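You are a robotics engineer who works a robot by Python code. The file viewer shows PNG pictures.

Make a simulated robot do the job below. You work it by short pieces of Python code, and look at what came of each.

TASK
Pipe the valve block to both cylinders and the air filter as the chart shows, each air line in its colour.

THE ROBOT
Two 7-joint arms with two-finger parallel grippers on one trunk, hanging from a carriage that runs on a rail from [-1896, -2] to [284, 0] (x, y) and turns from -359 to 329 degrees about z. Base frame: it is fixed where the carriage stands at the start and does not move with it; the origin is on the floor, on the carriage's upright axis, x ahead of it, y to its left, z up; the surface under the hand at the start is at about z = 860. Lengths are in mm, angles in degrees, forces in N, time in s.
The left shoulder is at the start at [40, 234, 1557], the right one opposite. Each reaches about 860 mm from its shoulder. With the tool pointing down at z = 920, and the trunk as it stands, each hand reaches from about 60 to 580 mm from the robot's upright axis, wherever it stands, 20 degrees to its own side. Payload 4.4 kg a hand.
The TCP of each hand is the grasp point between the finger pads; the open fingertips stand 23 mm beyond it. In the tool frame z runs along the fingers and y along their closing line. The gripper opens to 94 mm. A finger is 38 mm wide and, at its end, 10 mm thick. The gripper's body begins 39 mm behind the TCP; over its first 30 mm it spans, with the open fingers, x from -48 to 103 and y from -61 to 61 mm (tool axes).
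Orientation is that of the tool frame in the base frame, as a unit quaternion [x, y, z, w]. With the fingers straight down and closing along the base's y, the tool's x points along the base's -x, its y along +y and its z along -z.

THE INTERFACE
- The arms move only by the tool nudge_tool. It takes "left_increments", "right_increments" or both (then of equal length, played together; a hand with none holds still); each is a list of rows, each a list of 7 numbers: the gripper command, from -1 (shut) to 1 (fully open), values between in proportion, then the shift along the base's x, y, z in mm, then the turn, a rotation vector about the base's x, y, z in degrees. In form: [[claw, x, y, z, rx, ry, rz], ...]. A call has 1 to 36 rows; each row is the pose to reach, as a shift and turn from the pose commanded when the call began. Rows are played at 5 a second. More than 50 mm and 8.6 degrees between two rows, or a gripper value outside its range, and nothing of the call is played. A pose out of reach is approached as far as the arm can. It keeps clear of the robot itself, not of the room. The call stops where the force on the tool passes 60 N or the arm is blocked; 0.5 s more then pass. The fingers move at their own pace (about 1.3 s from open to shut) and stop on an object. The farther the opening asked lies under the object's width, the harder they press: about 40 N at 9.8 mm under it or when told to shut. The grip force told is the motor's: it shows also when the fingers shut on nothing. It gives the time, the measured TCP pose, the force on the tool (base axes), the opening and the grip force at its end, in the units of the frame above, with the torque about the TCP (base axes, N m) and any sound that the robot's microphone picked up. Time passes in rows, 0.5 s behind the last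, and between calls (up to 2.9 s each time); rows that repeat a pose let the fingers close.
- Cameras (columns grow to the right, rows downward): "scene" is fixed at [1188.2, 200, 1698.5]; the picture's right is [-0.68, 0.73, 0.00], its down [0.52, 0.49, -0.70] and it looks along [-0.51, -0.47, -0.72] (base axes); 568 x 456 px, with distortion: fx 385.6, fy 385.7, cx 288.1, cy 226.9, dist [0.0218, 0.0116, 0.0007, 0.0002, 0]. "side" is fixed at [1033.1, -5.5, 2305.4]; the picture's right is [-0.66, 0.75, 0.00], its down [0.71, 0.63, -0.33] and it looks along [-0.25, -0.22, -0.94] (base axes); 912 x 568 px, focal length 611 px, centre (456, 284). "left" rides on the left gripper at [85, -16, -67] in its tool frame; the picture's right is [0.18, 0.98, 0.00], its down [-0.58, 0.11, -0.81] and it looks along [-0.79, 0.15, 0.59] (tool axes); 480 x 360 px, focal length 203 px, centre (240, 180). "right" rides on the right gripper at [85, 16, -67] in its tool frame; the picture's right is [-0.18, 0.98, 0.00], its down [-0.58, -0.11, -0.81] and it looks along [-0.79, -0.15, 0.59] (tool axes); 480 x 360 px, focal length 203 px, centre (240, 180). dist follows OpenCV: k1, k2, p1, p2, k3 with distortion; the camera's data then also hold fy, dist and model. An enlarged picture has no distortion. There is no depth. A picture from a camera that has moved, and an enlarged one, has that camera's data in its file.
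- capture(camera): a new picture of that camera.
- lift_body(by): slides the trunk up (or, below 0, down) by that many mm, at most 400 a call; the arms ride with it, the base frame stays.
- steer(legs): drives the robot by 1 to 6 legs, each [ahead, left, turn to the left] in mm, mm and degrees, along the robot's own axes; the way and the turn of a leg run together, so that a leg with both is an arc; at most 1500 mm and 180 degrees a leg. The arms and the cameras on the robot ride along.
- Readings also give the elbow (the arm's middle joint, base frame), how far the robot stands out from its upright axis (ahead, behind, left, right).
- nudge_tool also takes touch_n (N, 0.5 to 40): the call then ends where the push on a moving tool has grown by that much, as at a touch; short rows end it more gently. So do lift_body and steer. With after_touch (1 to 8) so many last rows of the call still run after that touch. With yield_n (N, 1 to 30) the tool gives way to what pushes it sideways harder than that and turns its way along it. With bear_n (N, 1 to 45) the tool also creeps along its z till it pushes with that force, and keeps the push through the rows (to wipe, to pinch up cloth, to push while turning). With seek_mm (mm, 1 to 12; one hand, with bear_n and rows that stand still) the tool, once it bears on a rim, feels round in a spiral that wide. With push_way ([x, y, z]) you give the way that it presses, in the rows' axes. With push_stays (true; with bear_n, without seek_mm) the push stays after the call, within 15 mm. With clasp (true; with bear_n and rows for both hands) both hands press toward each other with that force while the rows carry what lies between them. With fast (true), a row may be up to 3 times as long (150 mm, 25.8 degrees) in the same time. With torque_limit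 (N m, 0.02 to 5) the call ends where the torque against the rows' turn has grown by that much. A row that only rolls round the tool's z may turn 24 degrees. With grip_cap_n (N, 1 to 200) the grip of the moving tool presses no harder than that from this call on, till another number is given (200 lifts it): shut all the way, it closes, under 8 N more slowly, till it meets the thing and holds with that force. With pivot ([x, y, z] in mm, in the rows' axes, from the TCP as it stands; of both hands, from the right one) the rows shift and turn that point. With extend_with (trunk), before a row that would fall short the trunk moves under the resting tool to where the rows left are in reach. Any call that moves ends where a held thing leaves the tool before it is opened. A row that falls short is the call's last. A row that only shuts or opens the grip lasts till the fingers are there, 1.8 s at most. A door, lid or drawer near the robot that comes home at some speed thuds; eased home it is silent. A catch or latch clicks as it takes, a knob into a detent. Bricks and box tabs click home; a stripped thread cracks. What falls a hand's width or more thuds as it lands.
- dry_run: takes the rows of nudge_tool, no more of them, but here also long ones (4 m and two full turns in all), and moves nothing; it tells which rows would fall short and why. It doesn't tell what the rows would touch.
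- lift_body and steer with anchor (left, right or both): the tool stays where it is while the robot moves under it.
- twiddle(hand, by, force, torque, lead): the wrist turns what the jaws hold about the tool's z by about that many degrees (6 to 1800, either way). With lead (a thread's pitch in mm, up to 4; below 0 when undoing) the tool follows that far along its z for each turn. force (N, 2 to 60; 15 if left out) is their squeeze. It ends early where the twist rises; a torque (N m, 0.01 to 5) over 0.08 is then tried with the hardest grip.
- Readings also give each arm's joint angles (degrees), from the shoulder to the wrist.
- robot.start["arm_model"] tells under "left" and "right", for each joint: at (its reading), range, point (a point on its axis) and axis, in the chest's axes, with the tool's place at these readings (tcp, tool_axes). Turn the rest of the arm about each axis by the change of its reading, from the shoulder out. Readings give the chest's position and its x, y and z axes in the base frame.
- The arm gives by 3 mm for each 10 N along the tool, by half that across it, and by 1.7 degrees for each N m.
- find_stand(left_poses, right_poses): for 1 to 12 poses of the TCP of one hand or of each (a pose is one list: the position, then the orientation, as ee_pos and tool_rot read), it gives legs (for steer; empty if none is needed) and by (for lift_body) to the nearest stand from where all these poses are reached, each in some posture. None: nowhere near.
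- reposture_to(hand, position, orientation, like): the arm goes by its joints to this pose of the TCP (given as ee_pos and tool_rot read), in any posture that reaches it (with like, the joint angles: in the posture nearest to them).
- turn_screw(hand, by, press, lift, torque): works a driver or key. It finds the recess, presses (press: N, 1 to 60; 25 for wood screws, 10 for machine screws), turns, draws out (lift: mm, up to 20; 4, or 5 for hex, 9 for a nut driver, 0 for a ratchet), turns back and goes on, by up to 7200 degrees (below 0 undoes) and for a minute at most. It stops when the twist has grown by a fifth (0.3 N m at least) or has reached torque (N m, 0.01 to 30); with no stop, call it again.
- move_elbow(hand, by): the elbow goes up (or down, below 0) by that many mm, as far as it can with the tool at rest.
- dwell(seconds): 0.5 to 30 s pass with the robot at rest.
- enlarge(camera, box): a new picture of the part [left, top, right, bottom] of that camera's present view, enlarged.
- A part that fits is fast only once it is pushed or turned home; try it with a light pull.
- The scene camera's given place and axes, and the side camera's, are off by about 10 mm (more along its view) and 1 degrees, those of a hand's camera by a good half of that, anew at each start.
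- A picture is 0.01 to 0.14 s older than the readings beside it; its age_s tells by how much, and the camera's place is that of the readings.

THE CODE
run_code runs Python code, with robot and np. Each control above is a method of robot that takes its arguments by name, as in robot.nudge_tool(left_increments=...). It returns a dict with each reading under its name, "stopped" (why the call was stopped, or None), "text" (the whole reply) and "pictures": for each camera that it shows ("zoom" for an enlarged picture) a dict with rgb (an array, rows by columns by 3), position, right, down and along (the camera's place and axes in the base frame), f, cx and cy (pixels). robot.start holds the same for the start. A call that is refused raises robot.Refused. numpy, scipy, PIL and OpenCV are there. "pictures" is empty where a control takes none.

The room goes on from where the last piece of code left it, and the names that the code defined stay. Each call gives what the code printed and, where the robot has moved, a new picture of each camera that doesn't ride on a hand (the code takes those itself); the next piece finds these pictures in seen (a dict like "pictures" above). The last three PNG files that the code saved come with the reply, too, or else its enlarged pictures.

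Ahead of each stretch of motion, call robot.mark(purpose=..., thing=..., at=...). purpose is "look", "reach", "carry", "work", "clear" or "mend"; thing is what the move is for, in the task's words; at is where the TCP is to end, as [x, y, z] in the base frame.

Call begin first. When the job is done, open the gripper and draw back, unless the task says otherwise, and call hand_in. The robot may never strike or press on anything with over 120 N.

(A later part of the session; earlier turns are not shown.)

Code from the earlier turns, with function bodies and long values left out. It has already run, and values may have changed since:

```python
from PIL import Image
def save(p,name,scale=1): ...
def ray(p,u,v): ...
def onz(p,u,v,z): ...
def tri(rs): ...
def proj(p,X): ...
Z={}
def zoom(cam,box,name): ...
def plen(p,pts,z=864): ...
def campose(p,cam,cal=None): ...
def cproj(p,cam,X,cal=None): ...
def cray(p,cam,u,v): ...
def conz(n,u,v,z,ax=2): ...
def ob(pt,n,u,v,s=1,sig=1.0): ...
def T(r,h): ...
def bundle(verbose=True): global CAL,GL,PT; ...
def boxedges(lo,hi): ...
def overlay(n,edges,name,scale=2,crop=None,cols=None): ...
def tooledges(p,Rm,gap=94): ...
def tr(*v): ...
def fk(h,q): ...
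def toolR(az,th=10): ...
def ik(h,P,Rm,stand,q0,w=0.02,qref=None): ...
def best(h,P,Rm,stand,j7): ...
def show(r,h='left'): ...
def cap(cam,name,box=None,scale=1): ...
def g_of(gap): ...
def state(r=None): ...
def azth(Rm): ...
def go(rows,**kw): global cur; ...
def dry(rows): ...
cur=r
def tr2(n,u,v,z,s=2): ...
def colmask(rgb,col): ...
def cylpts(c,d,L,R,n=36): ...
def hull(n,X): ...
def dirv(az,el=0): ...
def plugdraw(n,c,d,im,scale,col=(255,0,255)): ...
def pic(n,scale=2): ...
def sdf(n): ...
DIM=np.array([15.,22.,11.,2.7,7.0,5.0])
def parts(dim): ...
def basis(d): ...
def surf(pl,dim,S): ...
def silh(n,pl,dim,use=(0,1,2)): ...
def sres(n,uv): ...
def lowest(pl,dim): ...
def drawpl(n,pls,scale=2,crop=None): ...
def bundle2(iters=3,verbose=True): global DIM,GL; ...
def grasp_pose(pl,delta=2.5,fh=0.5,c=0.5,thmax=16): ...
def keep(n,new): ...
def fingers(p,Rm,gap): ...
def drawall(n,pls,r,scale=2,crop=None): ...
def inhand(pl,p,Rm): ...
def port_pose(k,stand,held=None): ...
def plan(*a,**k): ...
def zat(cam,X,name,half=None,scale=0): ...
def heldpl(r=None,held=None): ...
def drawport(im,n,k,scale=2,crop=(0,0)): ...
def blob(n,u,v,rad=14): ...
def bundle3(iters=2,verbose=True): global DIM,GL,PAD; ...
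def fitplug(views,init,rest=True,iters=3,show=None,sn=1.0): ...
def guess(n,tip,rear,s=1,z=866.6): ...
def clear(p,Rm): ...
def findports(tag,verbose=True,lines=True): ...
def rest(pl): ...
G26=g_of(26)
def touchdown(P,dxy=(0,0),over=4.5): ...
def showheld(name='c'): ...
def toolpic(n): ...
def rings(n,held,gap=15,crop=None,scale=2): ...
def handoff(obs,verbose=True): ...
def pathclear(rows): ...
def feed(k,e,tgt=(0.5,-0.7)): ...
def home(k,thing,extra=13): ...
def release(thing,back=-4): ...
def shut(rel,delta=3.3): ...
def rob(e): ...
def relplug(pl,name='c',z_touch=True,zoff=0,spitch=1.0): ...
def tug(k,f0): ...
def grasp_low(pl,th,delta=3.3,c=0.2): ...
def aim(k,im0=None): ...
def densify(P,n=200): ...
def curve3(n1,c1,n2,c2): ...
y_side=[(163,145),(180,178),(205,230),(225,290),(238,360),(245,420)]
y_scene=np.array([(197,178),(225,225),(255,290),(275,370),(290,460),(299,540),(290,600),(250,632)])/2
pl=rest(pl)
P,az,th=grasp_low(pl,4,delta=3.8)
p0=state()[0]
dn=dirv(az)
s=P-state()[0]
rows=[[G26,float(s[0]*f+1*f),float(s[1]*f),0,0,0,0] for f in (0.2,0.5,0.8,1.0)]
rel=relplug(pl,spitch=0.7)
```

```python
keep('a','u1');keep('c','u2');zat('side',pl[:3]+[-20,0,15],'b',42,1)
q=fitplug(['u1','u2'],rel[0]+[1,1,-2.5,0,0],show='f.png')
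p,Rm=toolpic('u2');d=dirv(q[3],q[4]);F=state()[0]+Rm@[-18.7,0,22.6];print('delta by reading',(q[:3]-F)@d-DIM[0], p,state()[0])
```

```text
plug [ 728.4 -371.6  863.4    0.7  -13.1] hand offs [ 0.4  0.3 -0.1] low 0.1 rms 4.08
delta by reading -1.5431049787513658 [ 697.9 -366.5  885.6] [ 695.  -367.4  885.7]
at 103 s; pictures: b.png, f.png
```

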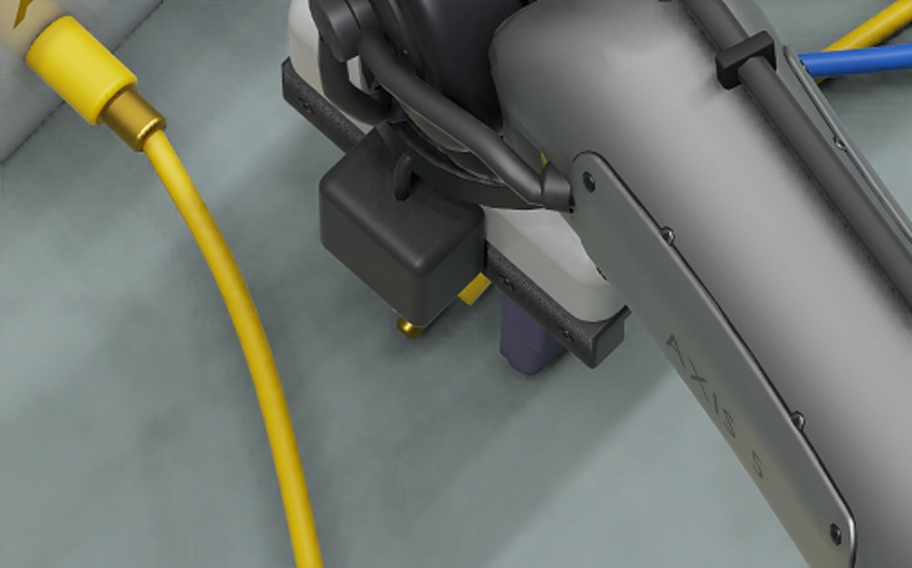

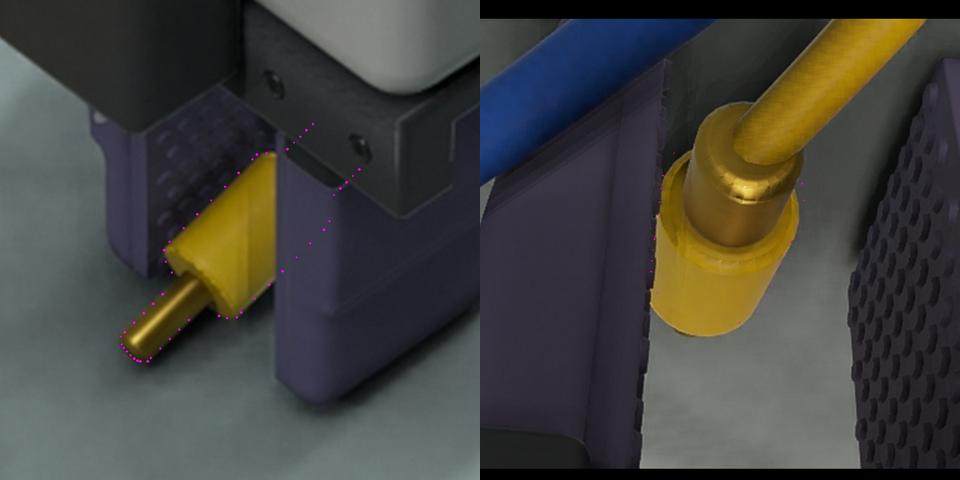

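```python
G19=g_of(19.5)
go([[G19,-3,0,-0.3,0,0,0],[G19,-6.5,0,-0.6,0,0,0],[G19,-8.5,0,-0.8,0,0,0]])
q0=q.copy();q0[1]=state()[0][1]-2;q0[0]-=1.5
rel=relplug(q0,z_touch=False,spitch=0.7);keep('c','u2')
zat('scene',q0[:3]+[-20,0,15],'u1',26);zat('side',q0[:3]+[-20,0,15],'b',38)
q=fitplug(['u1','u2'],rel[0],show='f.png');drawall('u1',[q],cur,2).save('a.png');drawall('b',[q],cur,1).save('b.png')
p,Rm=toolpic('u2');d=dirv(q[3],q[4]);F=state()[0]+Rm@[-18.7,0,22.6];print('delta by reading',(q[:3]-F)@d-DIM[0], p,state()[0])
```

```text
t 103.4 stopped None pos [687.9, -366.3, 885.2] F [3.1, -0.3, 0.1] Tq [0.0, 0.01, 0.07] gap 19.9 gf 0.5 q [-13.5, 40.6, -7.4, 96.6, 33.8, -78.2, 107.4] el [751.6, -64.1, 1144.0]
   az,th [-0.92, 4.13] roll 0.03 rows 3 chest z 1429.9
    ["left joints allow a turn about the tool's z of: [310.0, -130.0]"]
plug [ 722.9 -368.3  863.3    3.1  -13. ] edge 1.15 delta -0.3 lateral -2.0 F above axis -4.8 TH 17.2 yaw 4.1
plug [ 727.9 -367.6  865.1    5.1   -7. ] hand offs [ 5.6  2.  -7.1] low 0.0 rms 3.1
delta by reading 4.798504826635277 [ 687.6 -368.1  883.1] [ 687.9 -366.3  885.2]
at 103 s; pictures: scene, side, f.png, a.png, b.png
```

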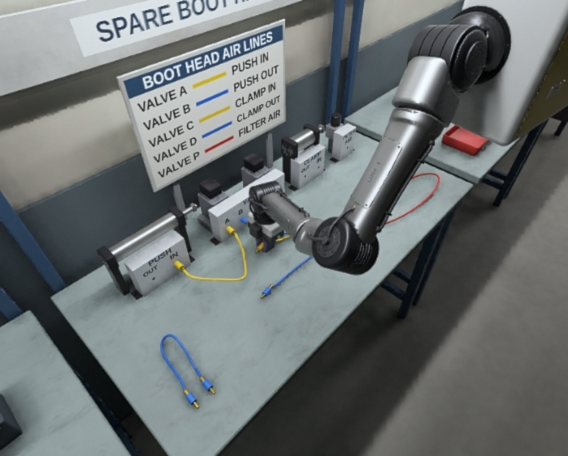

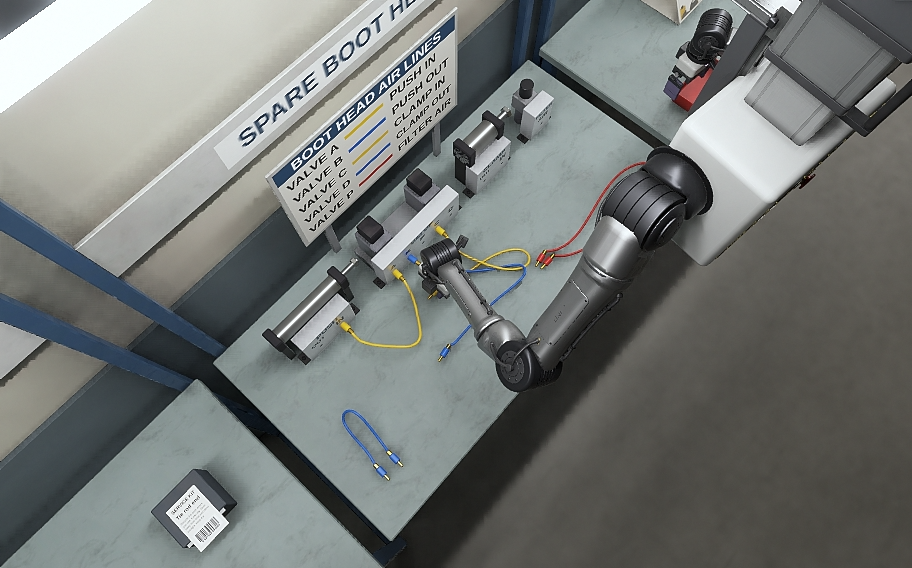

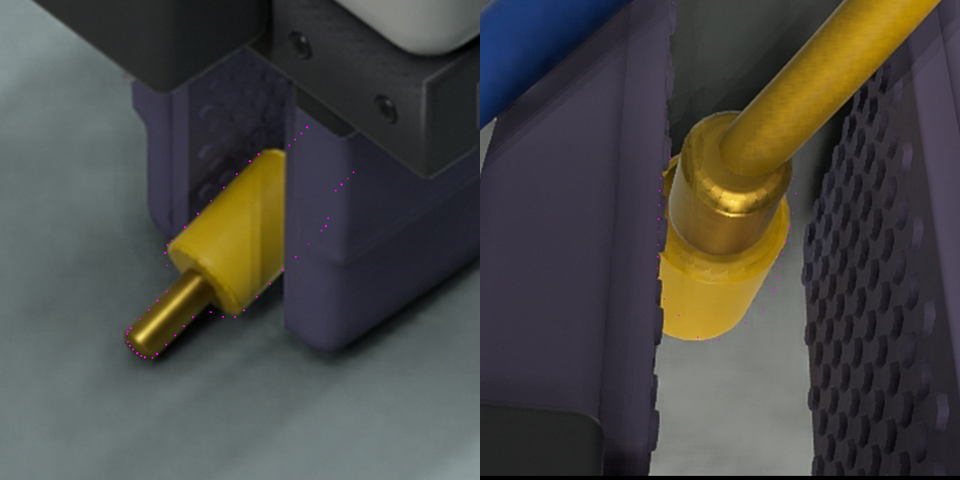

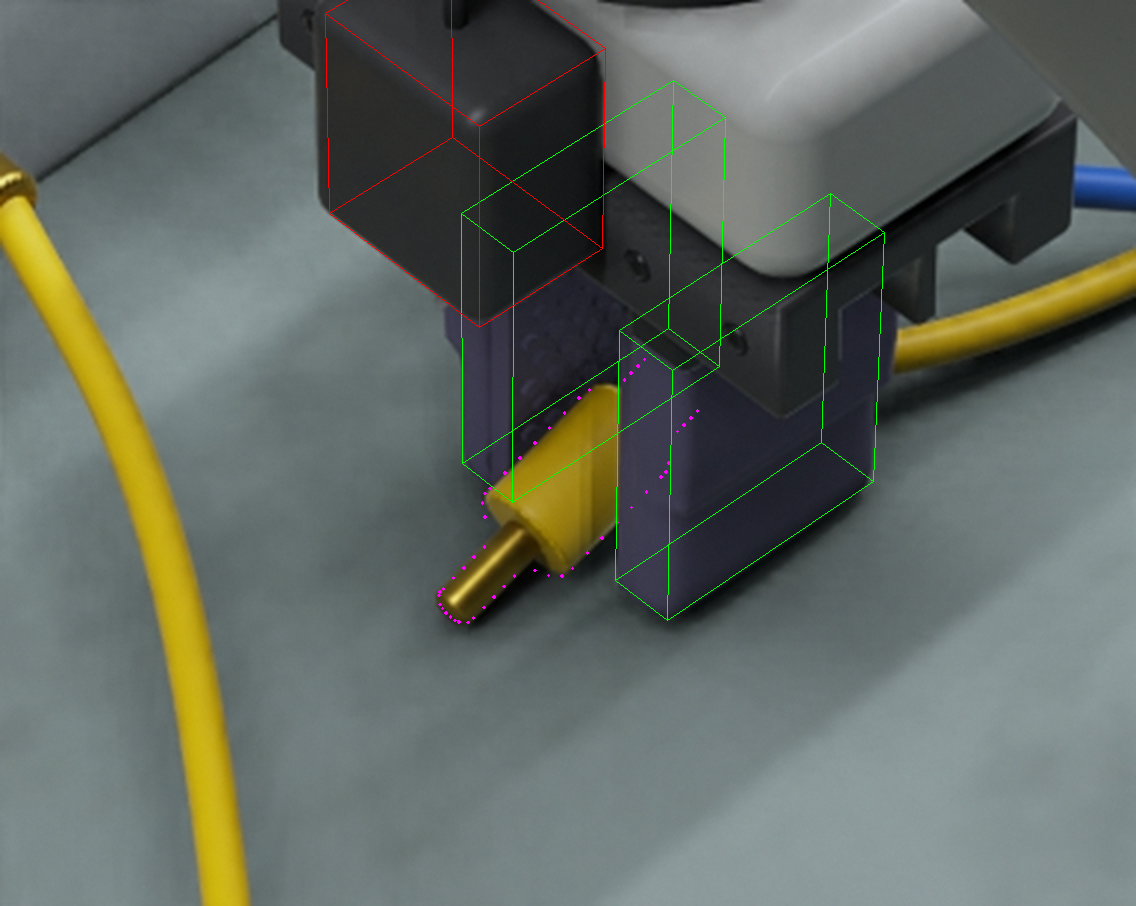

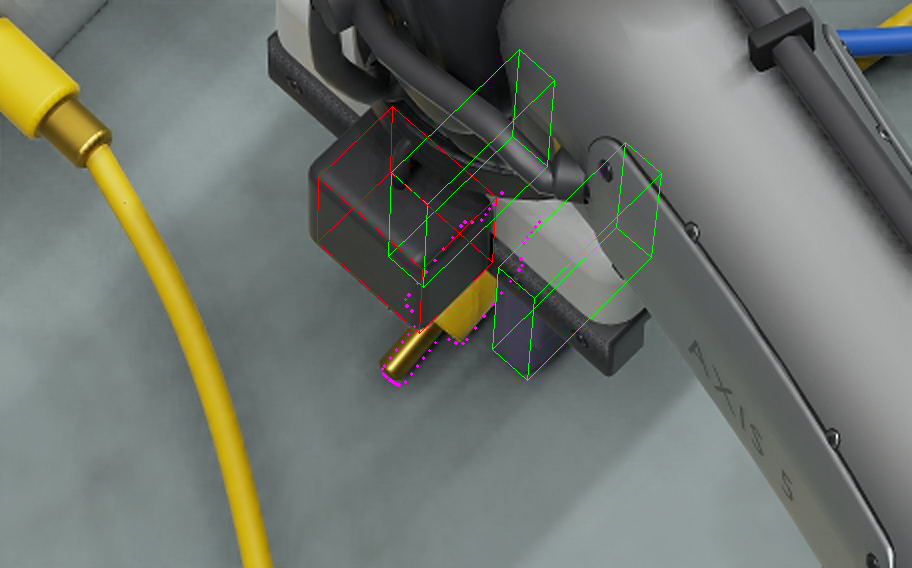

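```python
go([[-1,0,0,0,0,0,0]]*3)
q=rest(np.array([727.2,-367.5,863,0,-13.5]));p=np.array([688,-367.0,884.3]);Rm=state()[1];tip=Rm.T@(q[:3]-p);tip[1]=0;HELD=(tip,4.1+13.5);print(HELD)
cap('left','c',[200,100,290,205],0);im0=rings('c',HELD,13)
p0=state()[0]
robot.mark(purpose='mend',thing='long yellow air line, draw its loop out from under the blue line',at=[795,-240,940])
rows=plan([(p0+[16,6,14],2,6),(p0+[48,55,42],15,12),((795,-240,940),28,16)],vmax=26,smooth=0.06);dry(rows);go(rows)
zat('side',(660,-290,880),'b',90,1);zat('scene',(700,-300,880),'a',60,2)
```

```text
t 104.5 stopped None pos [687.2, -368.0, 884.3] F [2.6, 0.6, 1.5] Tq [-0.01, 0.02, 0.04] gap 13.6 gf 40.4 q [-13.5, 40.4, -7.5, 96.7, 33.6, -78.2, 107.6] el [749.9, -62.6, 1144.7]
   az,th [-0.92, 4.13] roll -0.08 rows 3 chest z 1429.9
    ["left joints allow a turn about the tool's z of: [310.0, -130.0]"]
(array([-37.6,   0. ,  23.9]), 17.6)
10 every row is in reach
t 106.8 stopped None pos [794.2, -237.9, 940.1] F [-0.4, 0.1, 0.0] Tq [0.04, 0.0, -0.02] gap 13.5 gf 40.5 q [-40.2, 42.2, 15.9, 109.5, 31.8, -84.9, 129.4] el [785.1, 45.6, 1205.1]
   az,th [28.12, 15.67] roll 0.58 rows 10 chest z 1430.1
    ["left joints allow a turn about the tool's z of: [340.0, -200.0]"]
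at 107 s; pictures: scene, side, b.png, a.png
```

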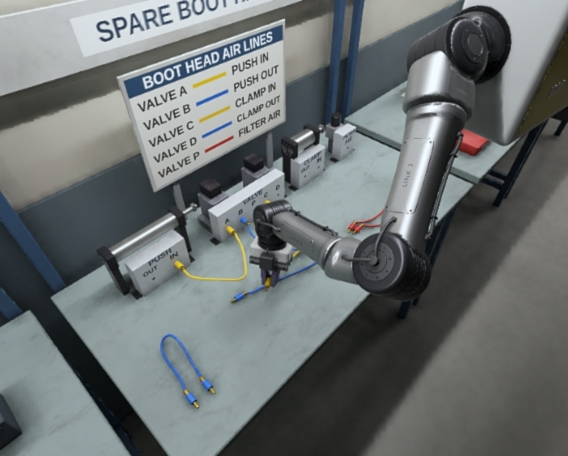

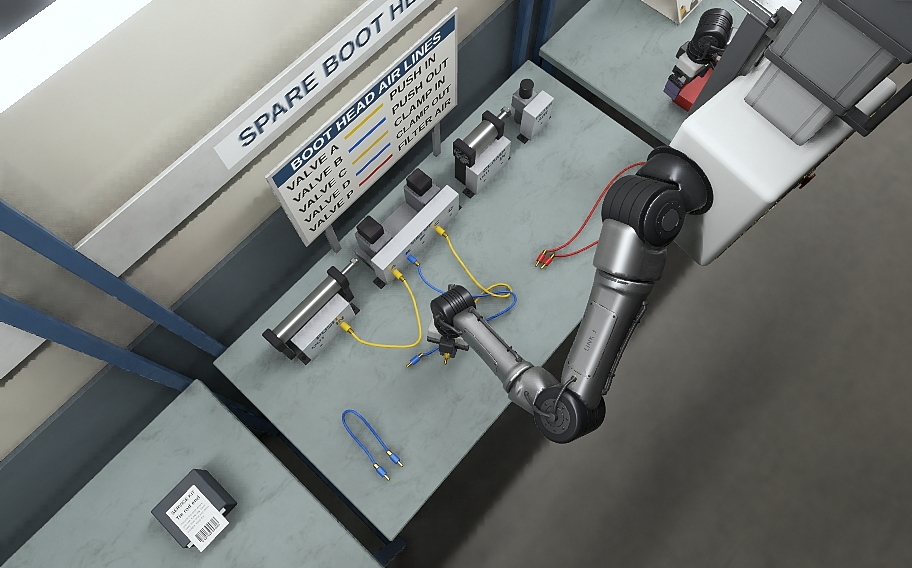

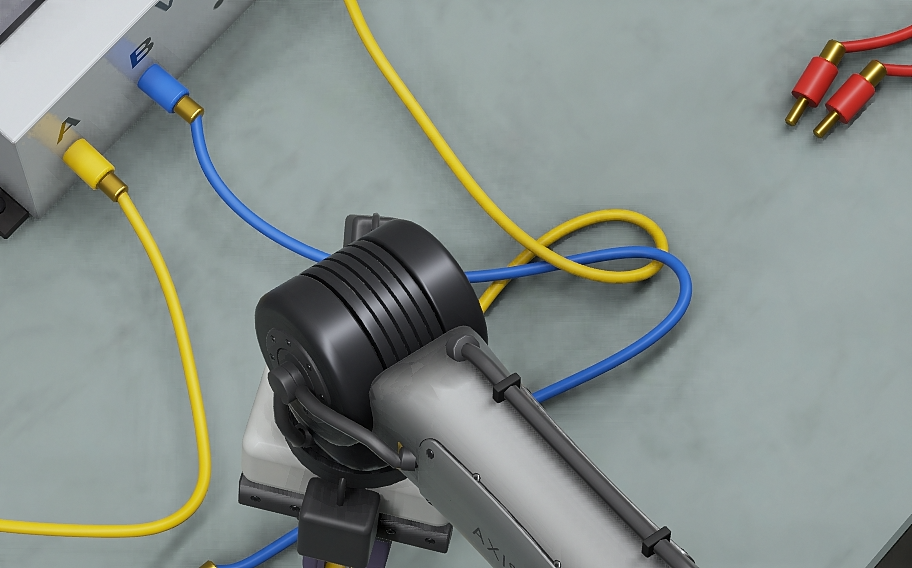

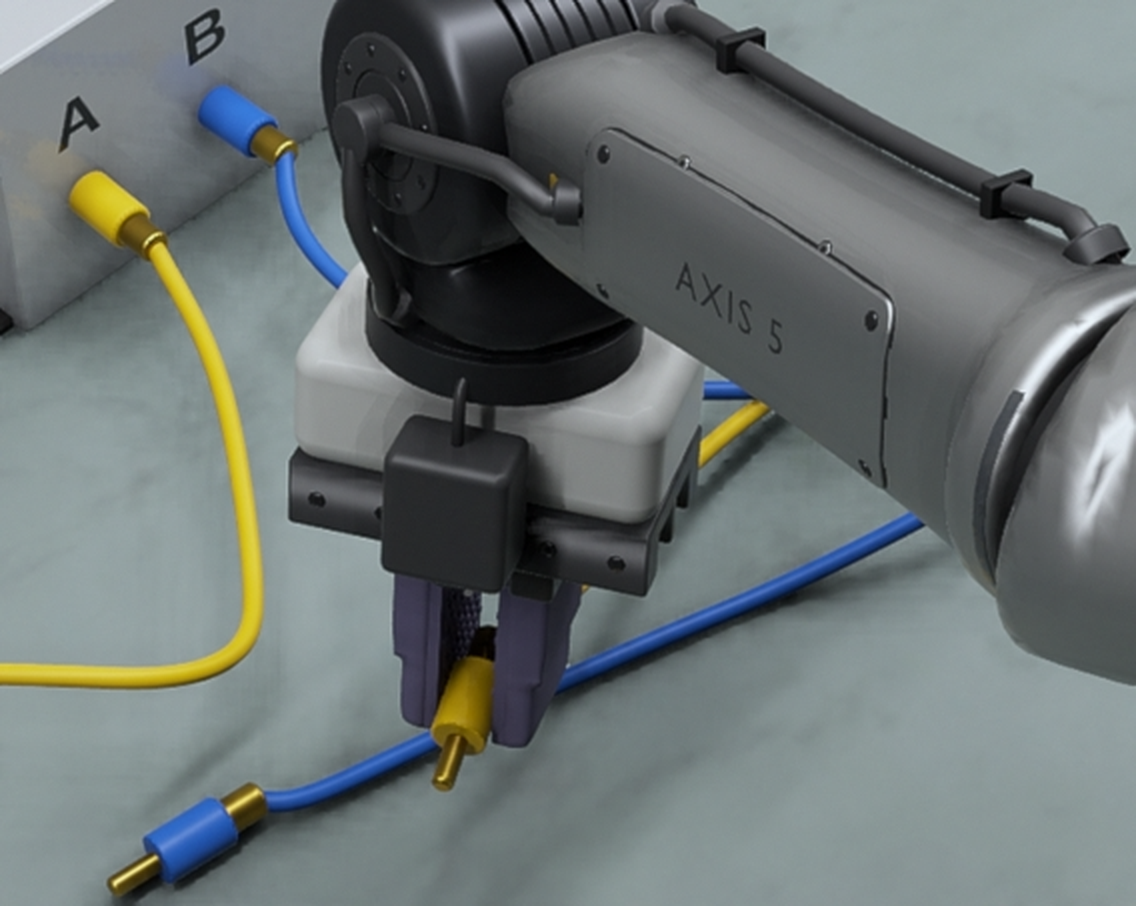

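```python
robot.mark(purpose='mend',thing='long yellow air line, draw its loop out from under the blue line',at=[852,-160,985])
rows=plan([((852,-160,985),36,17)],vmax=24);dry(rows);go(rows)
zat('side',(690,-280,900),'b',90,1);zat('scene',(720,-290,900),'a',60,2)
```

```text
7 every row is in reach
t 108.7 stopped None pos [850.6, -161.4, 984.3] F [0.2, -1.5, -0.3] Tq [0.02, -0.01, 0.02] gap 13.5 gf 40.3 q [-53.2, 34.9, 35.1, 113.6, 34.8, -86.1, 123.4] el [762.6, 119.2, 1232.0]
   az,th [35.75, 16.92] roll -0.38 rows 7 chest z 1429.9
    ["left joints allow a turn about the tool's z of: [310.0, -220.0]"]
at 109 s; pictures: scene, side, b.png, a.png
```

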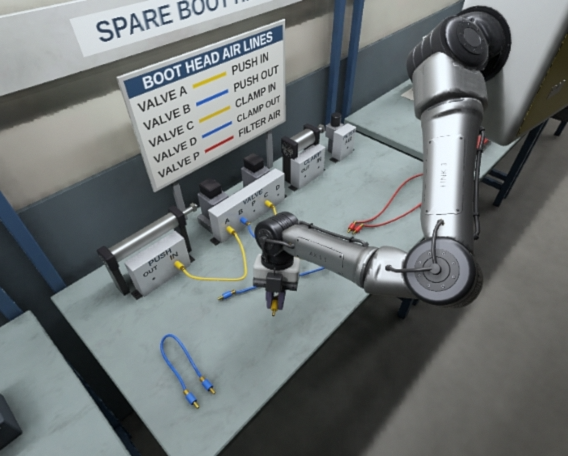

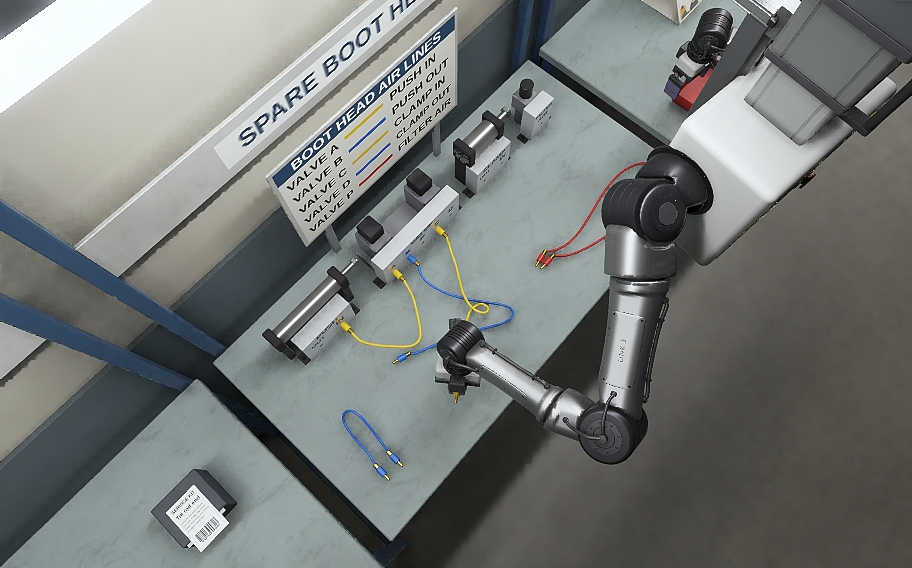

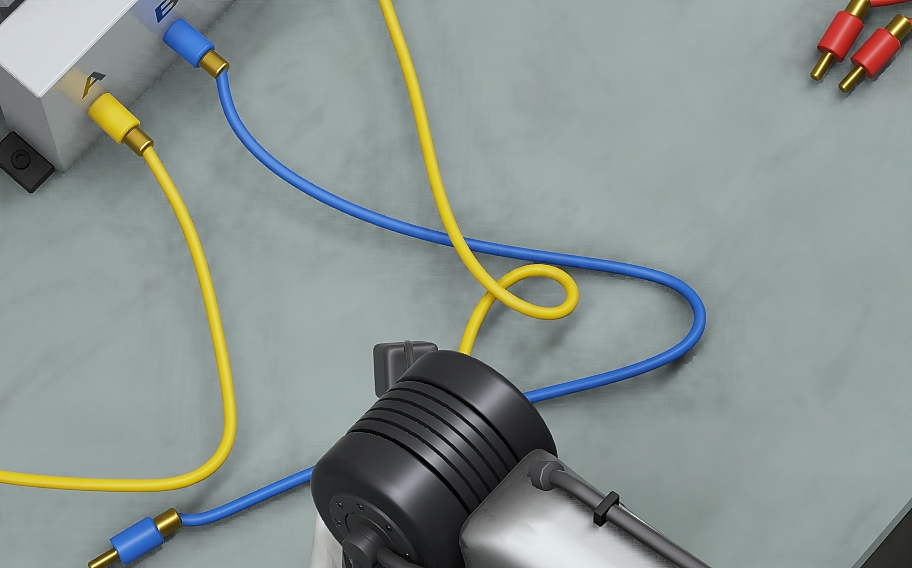

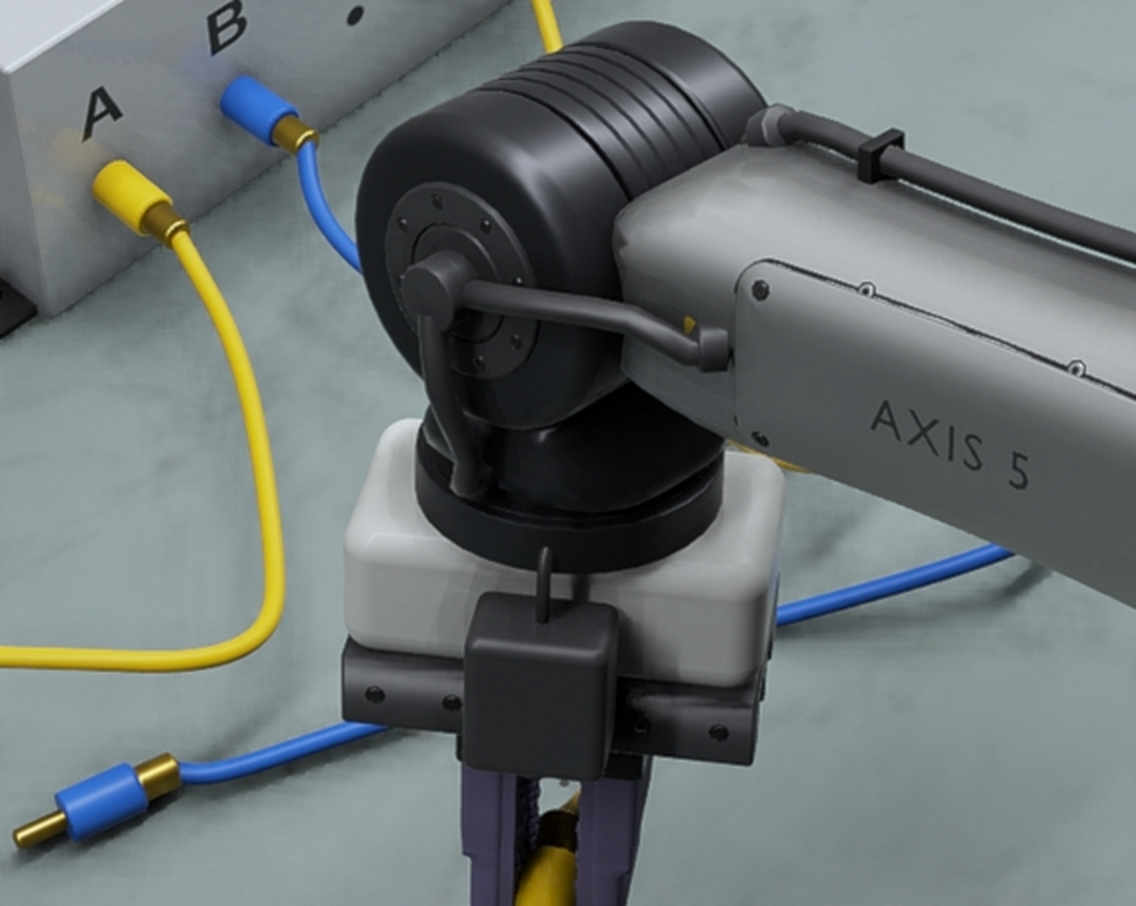

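```python
h=heldpl();X=h[:3]-15*dirv(h[3],h[4])
zat('scene',X,'a',24);zat('side',X,'b',36);cap('left','c',[200,100,290,205],0)
drawall('a',[h],cur,2).save('a.png');drawall('b',[h],cur,1).save('b.png')
Image.fromarray(np.hstack([im0,rings('c',HELD,13)])).save('c.png');print(state()[0],toolpic('c')[0])
Pp=port_pose('CI',10)+[0.8,0,0.8]
rows=plan([((690,-140,1010),12,14),((500,-160,1010),-35,14),((360,-260,975),-72,16),(Pp+[0,45,10],-88,HELD[1]),(Pp,-90,HELD[1])],smooth=0.05);dry(rows);print(pathclear(rows))
```

```text
[ 850.6 -161.4  984.3] [ 852.  -160.3  984.7]
21 left hand would fall short: row 8, 9, 10, 11 (row 8: joint 4 at its end (1 is at the shoulder); short by 11.0 mm and 3.0 degrees; another posture of the arm reaches the last pose; with extend_with the robot looks for a place from which the rows are in reach)
{}
at 109 s; pictures: scene, side, a.png, b.png, c.png
```

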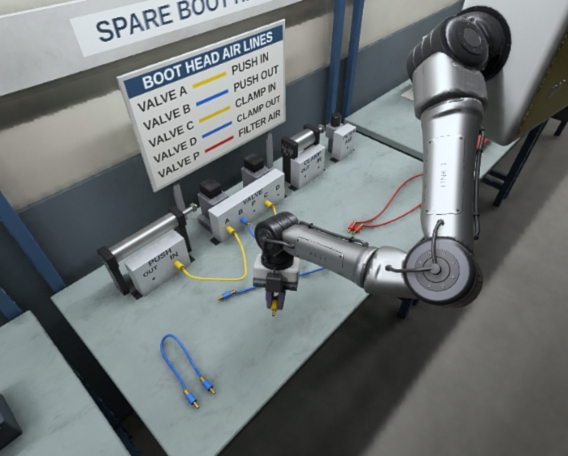

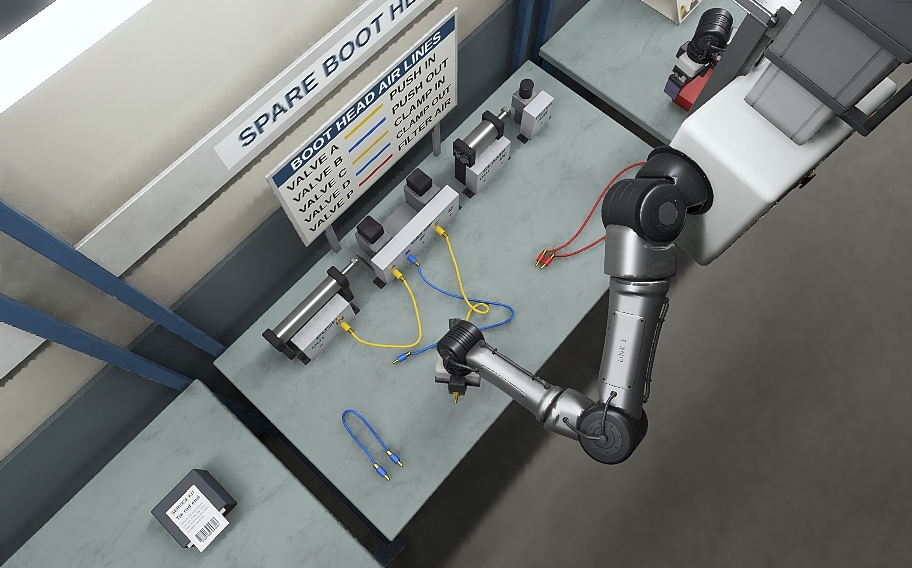

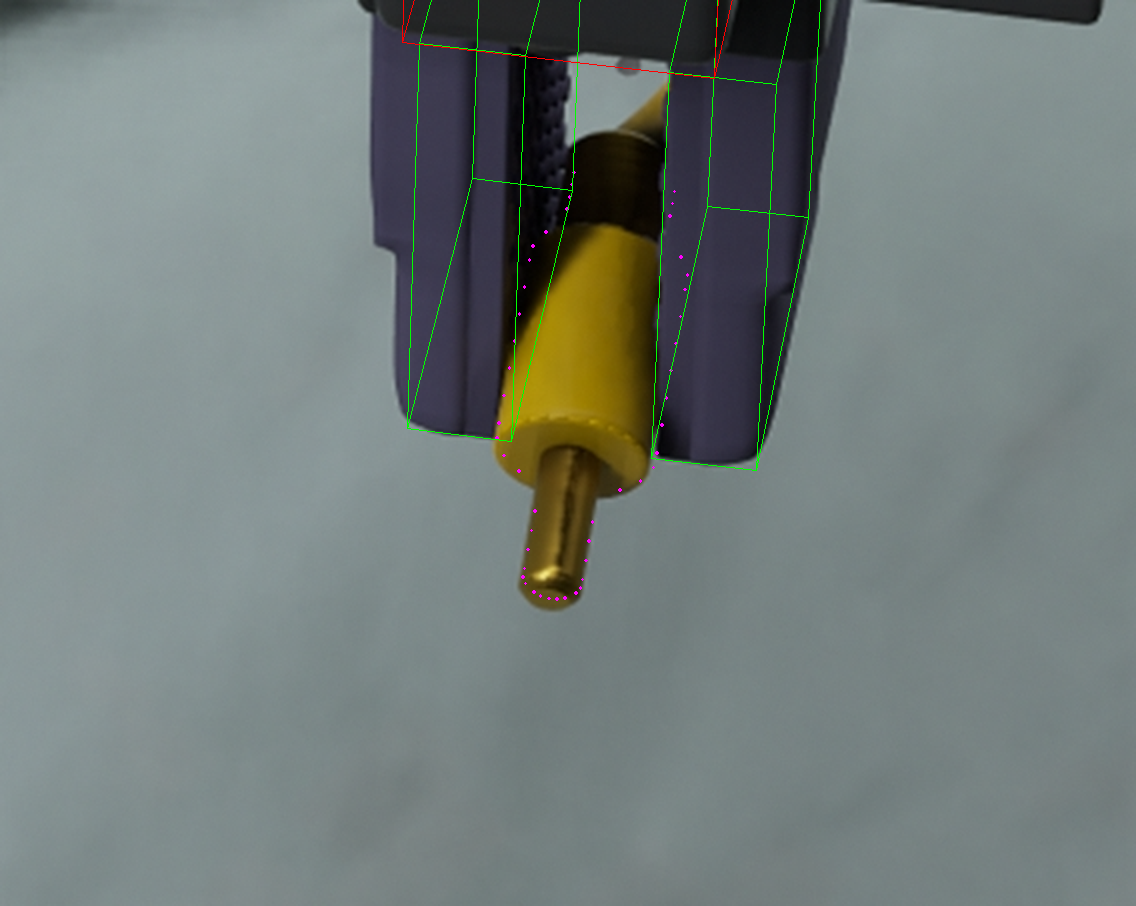

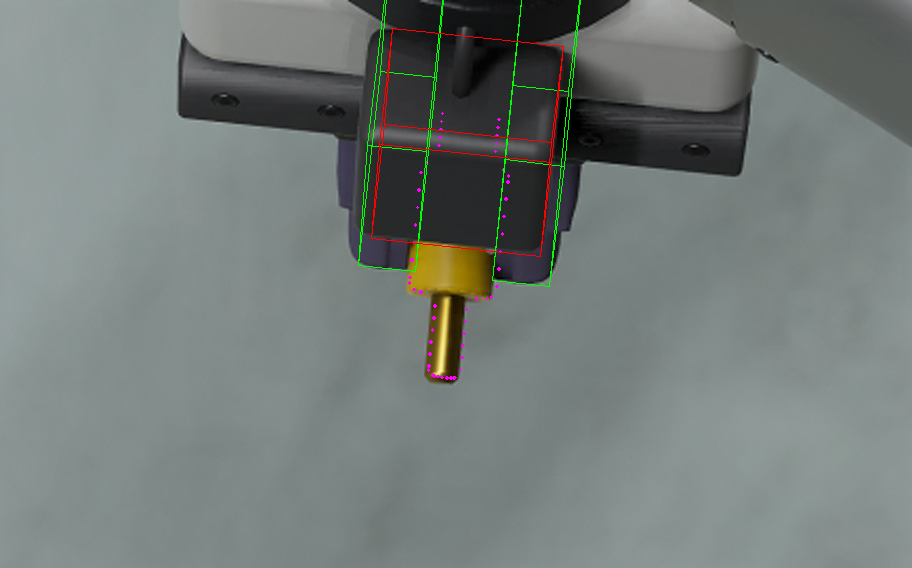

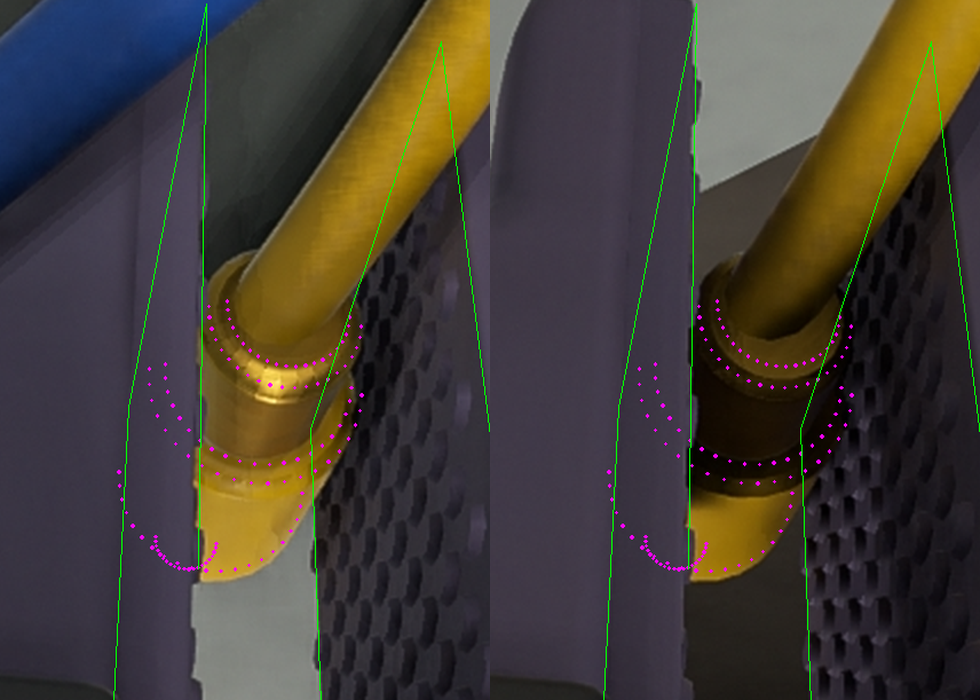

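```python
HELD=(HELD[0]+1.1*np.array([-np.cos(np.radians(17.6)),0,np.sin(np.radians(17.6))]),17.6)
Pp=port_pose('CI',10)+[0.8,0,0.8]
rows=plan([((700,-170,990),12,10),((520,-215,990),-35,10),((365,-280,970),-72,15),(Pp+[0,45,10],-88,HELD[1]),(Pp,-90,HELD[1])],smooth=0.05)
t=robot.dry_run(left_increments=rows)['text'];print(t)
if 'every row' in t:
    robot.mark(purpose='carry',thing='long yellow air line to clamp cylinder IN',at=list(port_pose('CI',-14.5)))
    go(rows);e=aim('CI',im0)
```

```text
every row is in reach
t 113.1 stopped None pos [330.2, -416.5, 912.8] F [1.0, 1.4, 0.1] Tq [0.05, 0.02, 0.03] gap 13.5 gf 39.6 q [13.2, 20.2, -50.7, 99.4, 8.0, -82.8, 58.7] el [599.5, -184.4, 1081.0]
   az,th [-89.85, 17.49] roll -0.1 rows 20 chest z 1430.5
    ["left joints allow a turn about the tool's z of: [300.0, -120.0]"]
[('D', [4.5, 11.6], np.float64(0.87)), ('CO', [7.3, 12.1], np.float64(0.89))]
reading: tip - port [ 2.6 10.   0.8]  picture pose: [2.2 9.9 1.2]
hand true - picture pose [-1.32, 0.61, -1.37, 0.0, 0.05, 0.03] res [0.01, -0.02, -0.02, 0.02]
camera: tip - port [ 0.9 10.5 -0.2]
at 113 s; pictures: scene, side, c.png
```

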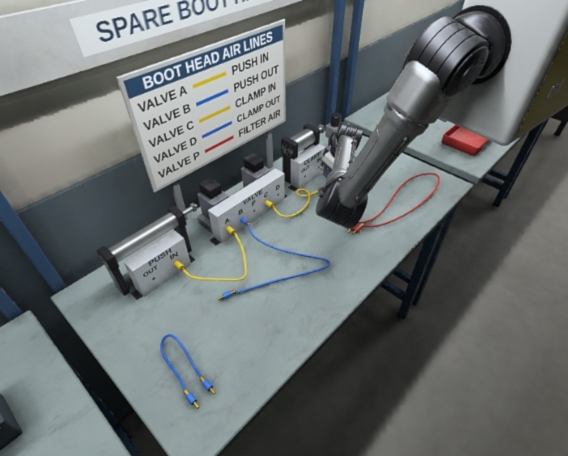

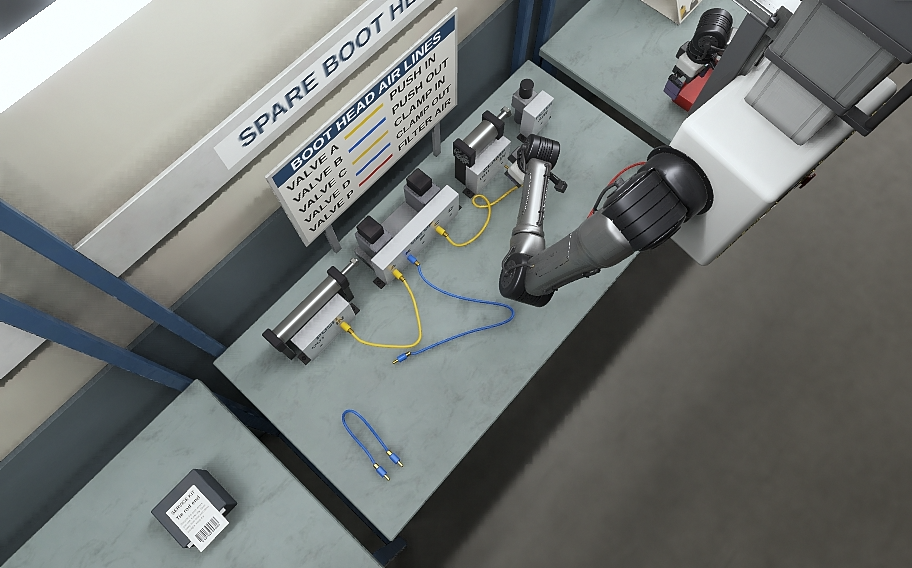

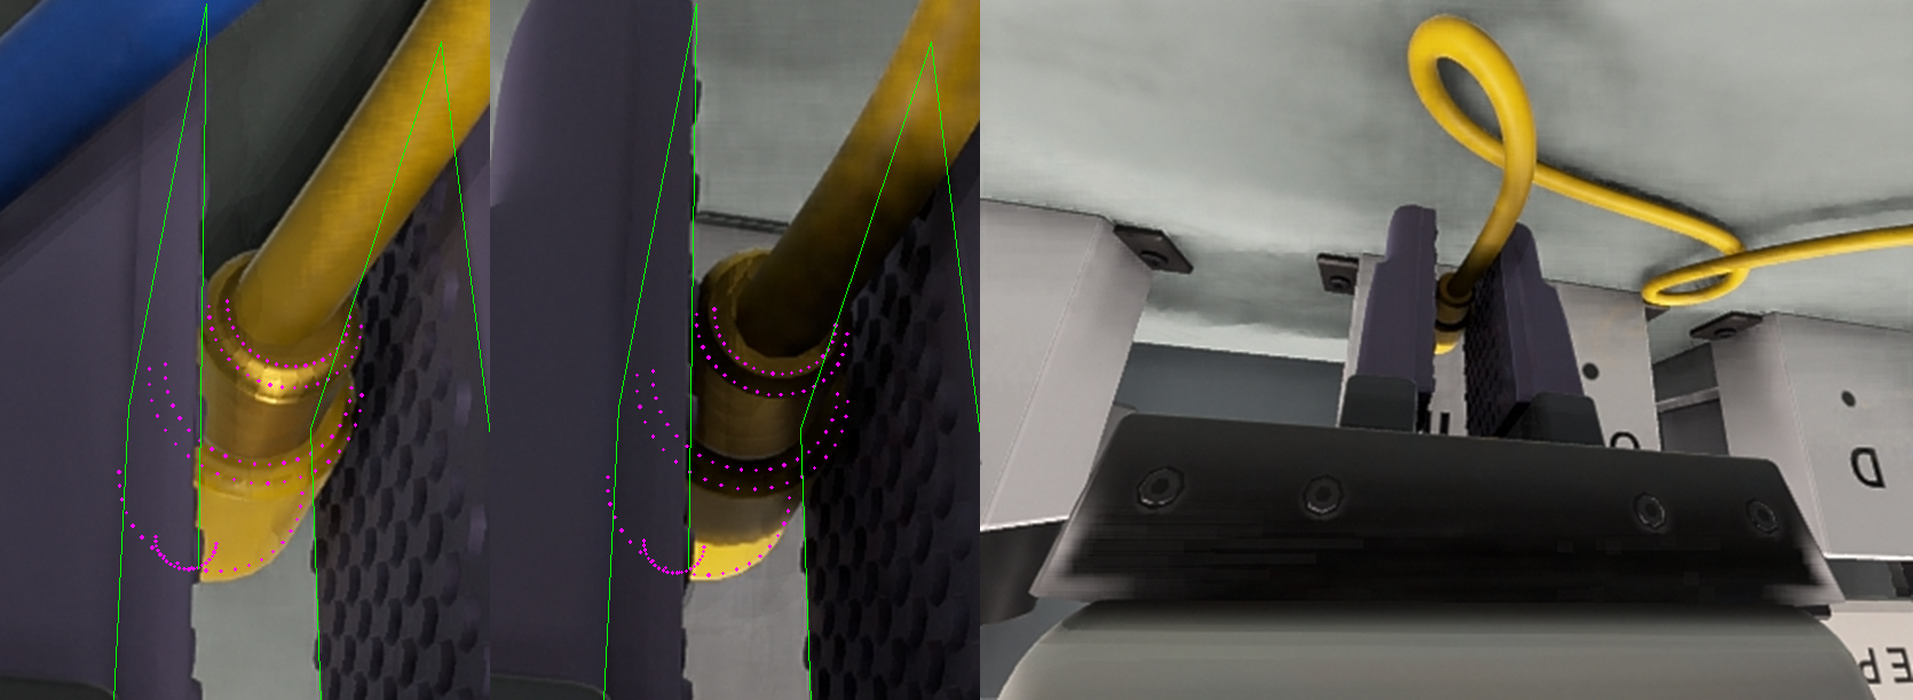

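```python
def insert(k,e,tgt,thing):
    y0=state()[0][1];d=feed(k,e,tgt)
    if d<7 and cur['left_ft_force'][1]<1.8 and d>0.5:
        go([[-1,0,-y,0,0,0,0] for y in (3,6,9,11.5,13.5,15)],touch_n=7);d=y0-state()[0][1]-e[1];print('depth',round(d,1))
    if d>7: home(k,thing)
    return d
d=insert('CI',e,(0.0,0.1),'long yellow air line, push home in clamp cylinder IN');e2=aim('CI')
```

```text
t 115.3 stopped stopped in row 9 (left hand): the force on the tool changed by as much as was asked; the commanded pose now lies on the row's line, as far along as the tool got pos [329.3, -436.3, 912.7] F [2.2, 0.5, -0.9] Tq [0.03, -0.05, 0.06] gap 13.5 gf 39.9 q [15.2, 19.1, -49.8, 96.3, 9.1, -82.0, 57.3] el [591.7, -197.3, 1084.9]
   az,th [-89.84, 17.57] roll -0.02 rows 9 chest z 1430.5
    ["left joints allow a turn about the tool's z of: [300.0, -120.0]", "stopped in row 9 (left hand): the force on the tool changed by as much as was asked; the commanded pose now lies on the row's line, as far along as the tool got"]
depth 9.3
t 116.3 stopped None pos [330.1, -442.0, 912.5] F [4.8, 14.8, 5.2] Tq [-0.11, -0.04, 0.18] gap 13.5 gf 40.4 q [16.1, 18.7, -49.4, 95.1, 9.9, -81.8, 56.7] el [591.5, -200.4, 1088.3]
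   az,th [-89.82, 17.41] roll 0.14 rows 5 chest z 1430.4
    ["left joints allow a turn about the tool's z of: [300.0, -120.0]", 'heard: snap']
tip - port [  2.5 -15.5   0.4]
[('CO', [12.9, 13.8], np.float64(0.9))]
reading: tip - port [  2.5 -15.5   0.4]  picture pose: [  1.9 -16.1   1. ]
hand true - picture pose [-1.42, -0.02, -1.53, 0.0, 0.01, -0.01] res [-0.01, -0.0]
camera: tip - port [  0.5 -16.1  -0.6]
at 116 s; pictures: scene, side, c.png
```

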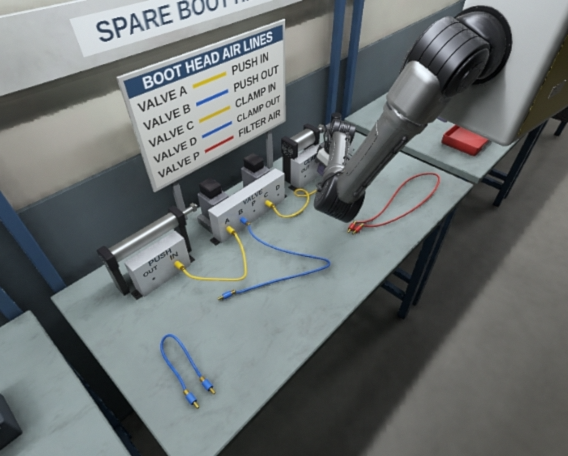

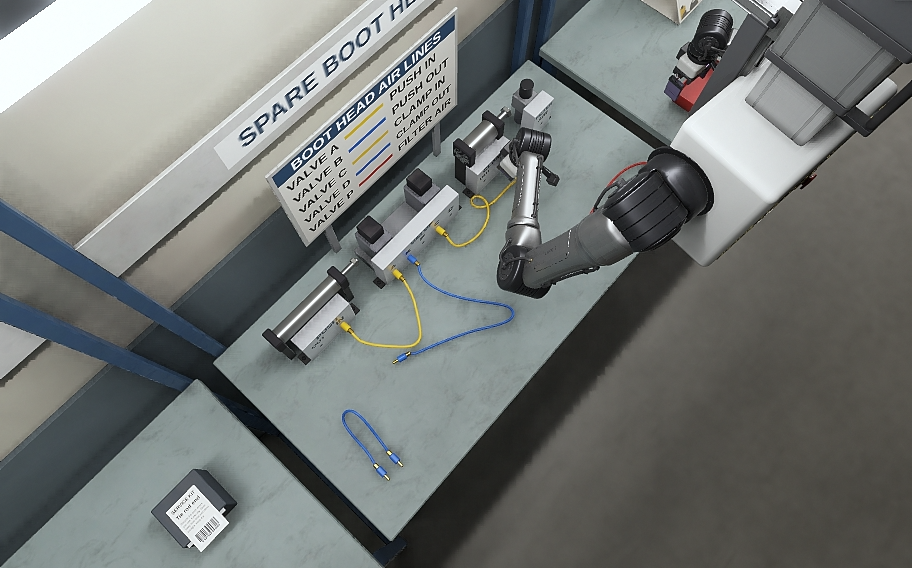

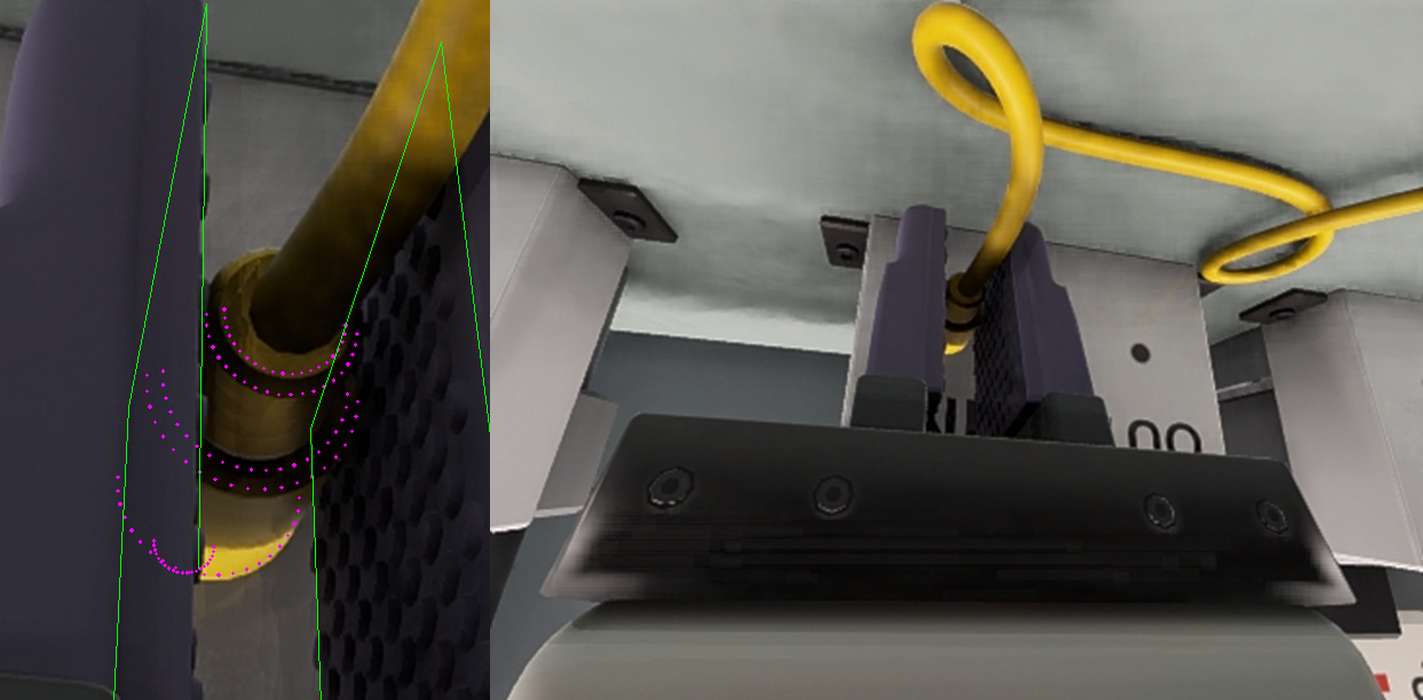

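```python
tug('CI',16)
X=conz('S',402,358,866);print(X)
zat('scene',X,'a',32);zat('side',X,'b',48)
A=conz('S',393,363,866);B=conz('S',411,353,866);d=A-B
pl=fitplug(['a','b'],[*A,np.degrees(np.arctan2(d[1],d[0])),0],show='f.png');save(Z['a'],'a.png',2)
```

```text
t 117.4 stopped None pos [330.1, -441.9, 912.3] F [1.5, -4.6, -1.6] Tq [0.03, -0.01, 0.02] gap 13.5 gf 40.2 q [15.6, 18.9, -49.4, 95.6, 9.4, -81.6, 56.8] el [593.1, -200.1, 1085.3]
   az,th [-89.78, 17.74] roll -0.2 rows 5 chest z 1430.9
    ["left joints allow a turn about the tool's z of: [300.0, -120.0]"]
tip - port [  2.5 -15.5   0.4]
[ 880.2 -314.7  866. ]
plug [ 904.  -322.3  866.3  -16.5   -0. ] hand offs [0. 0. 0.] low -0.7 rms 0.25
at 117 s; pictures: scene, side, f.png, a.png
```

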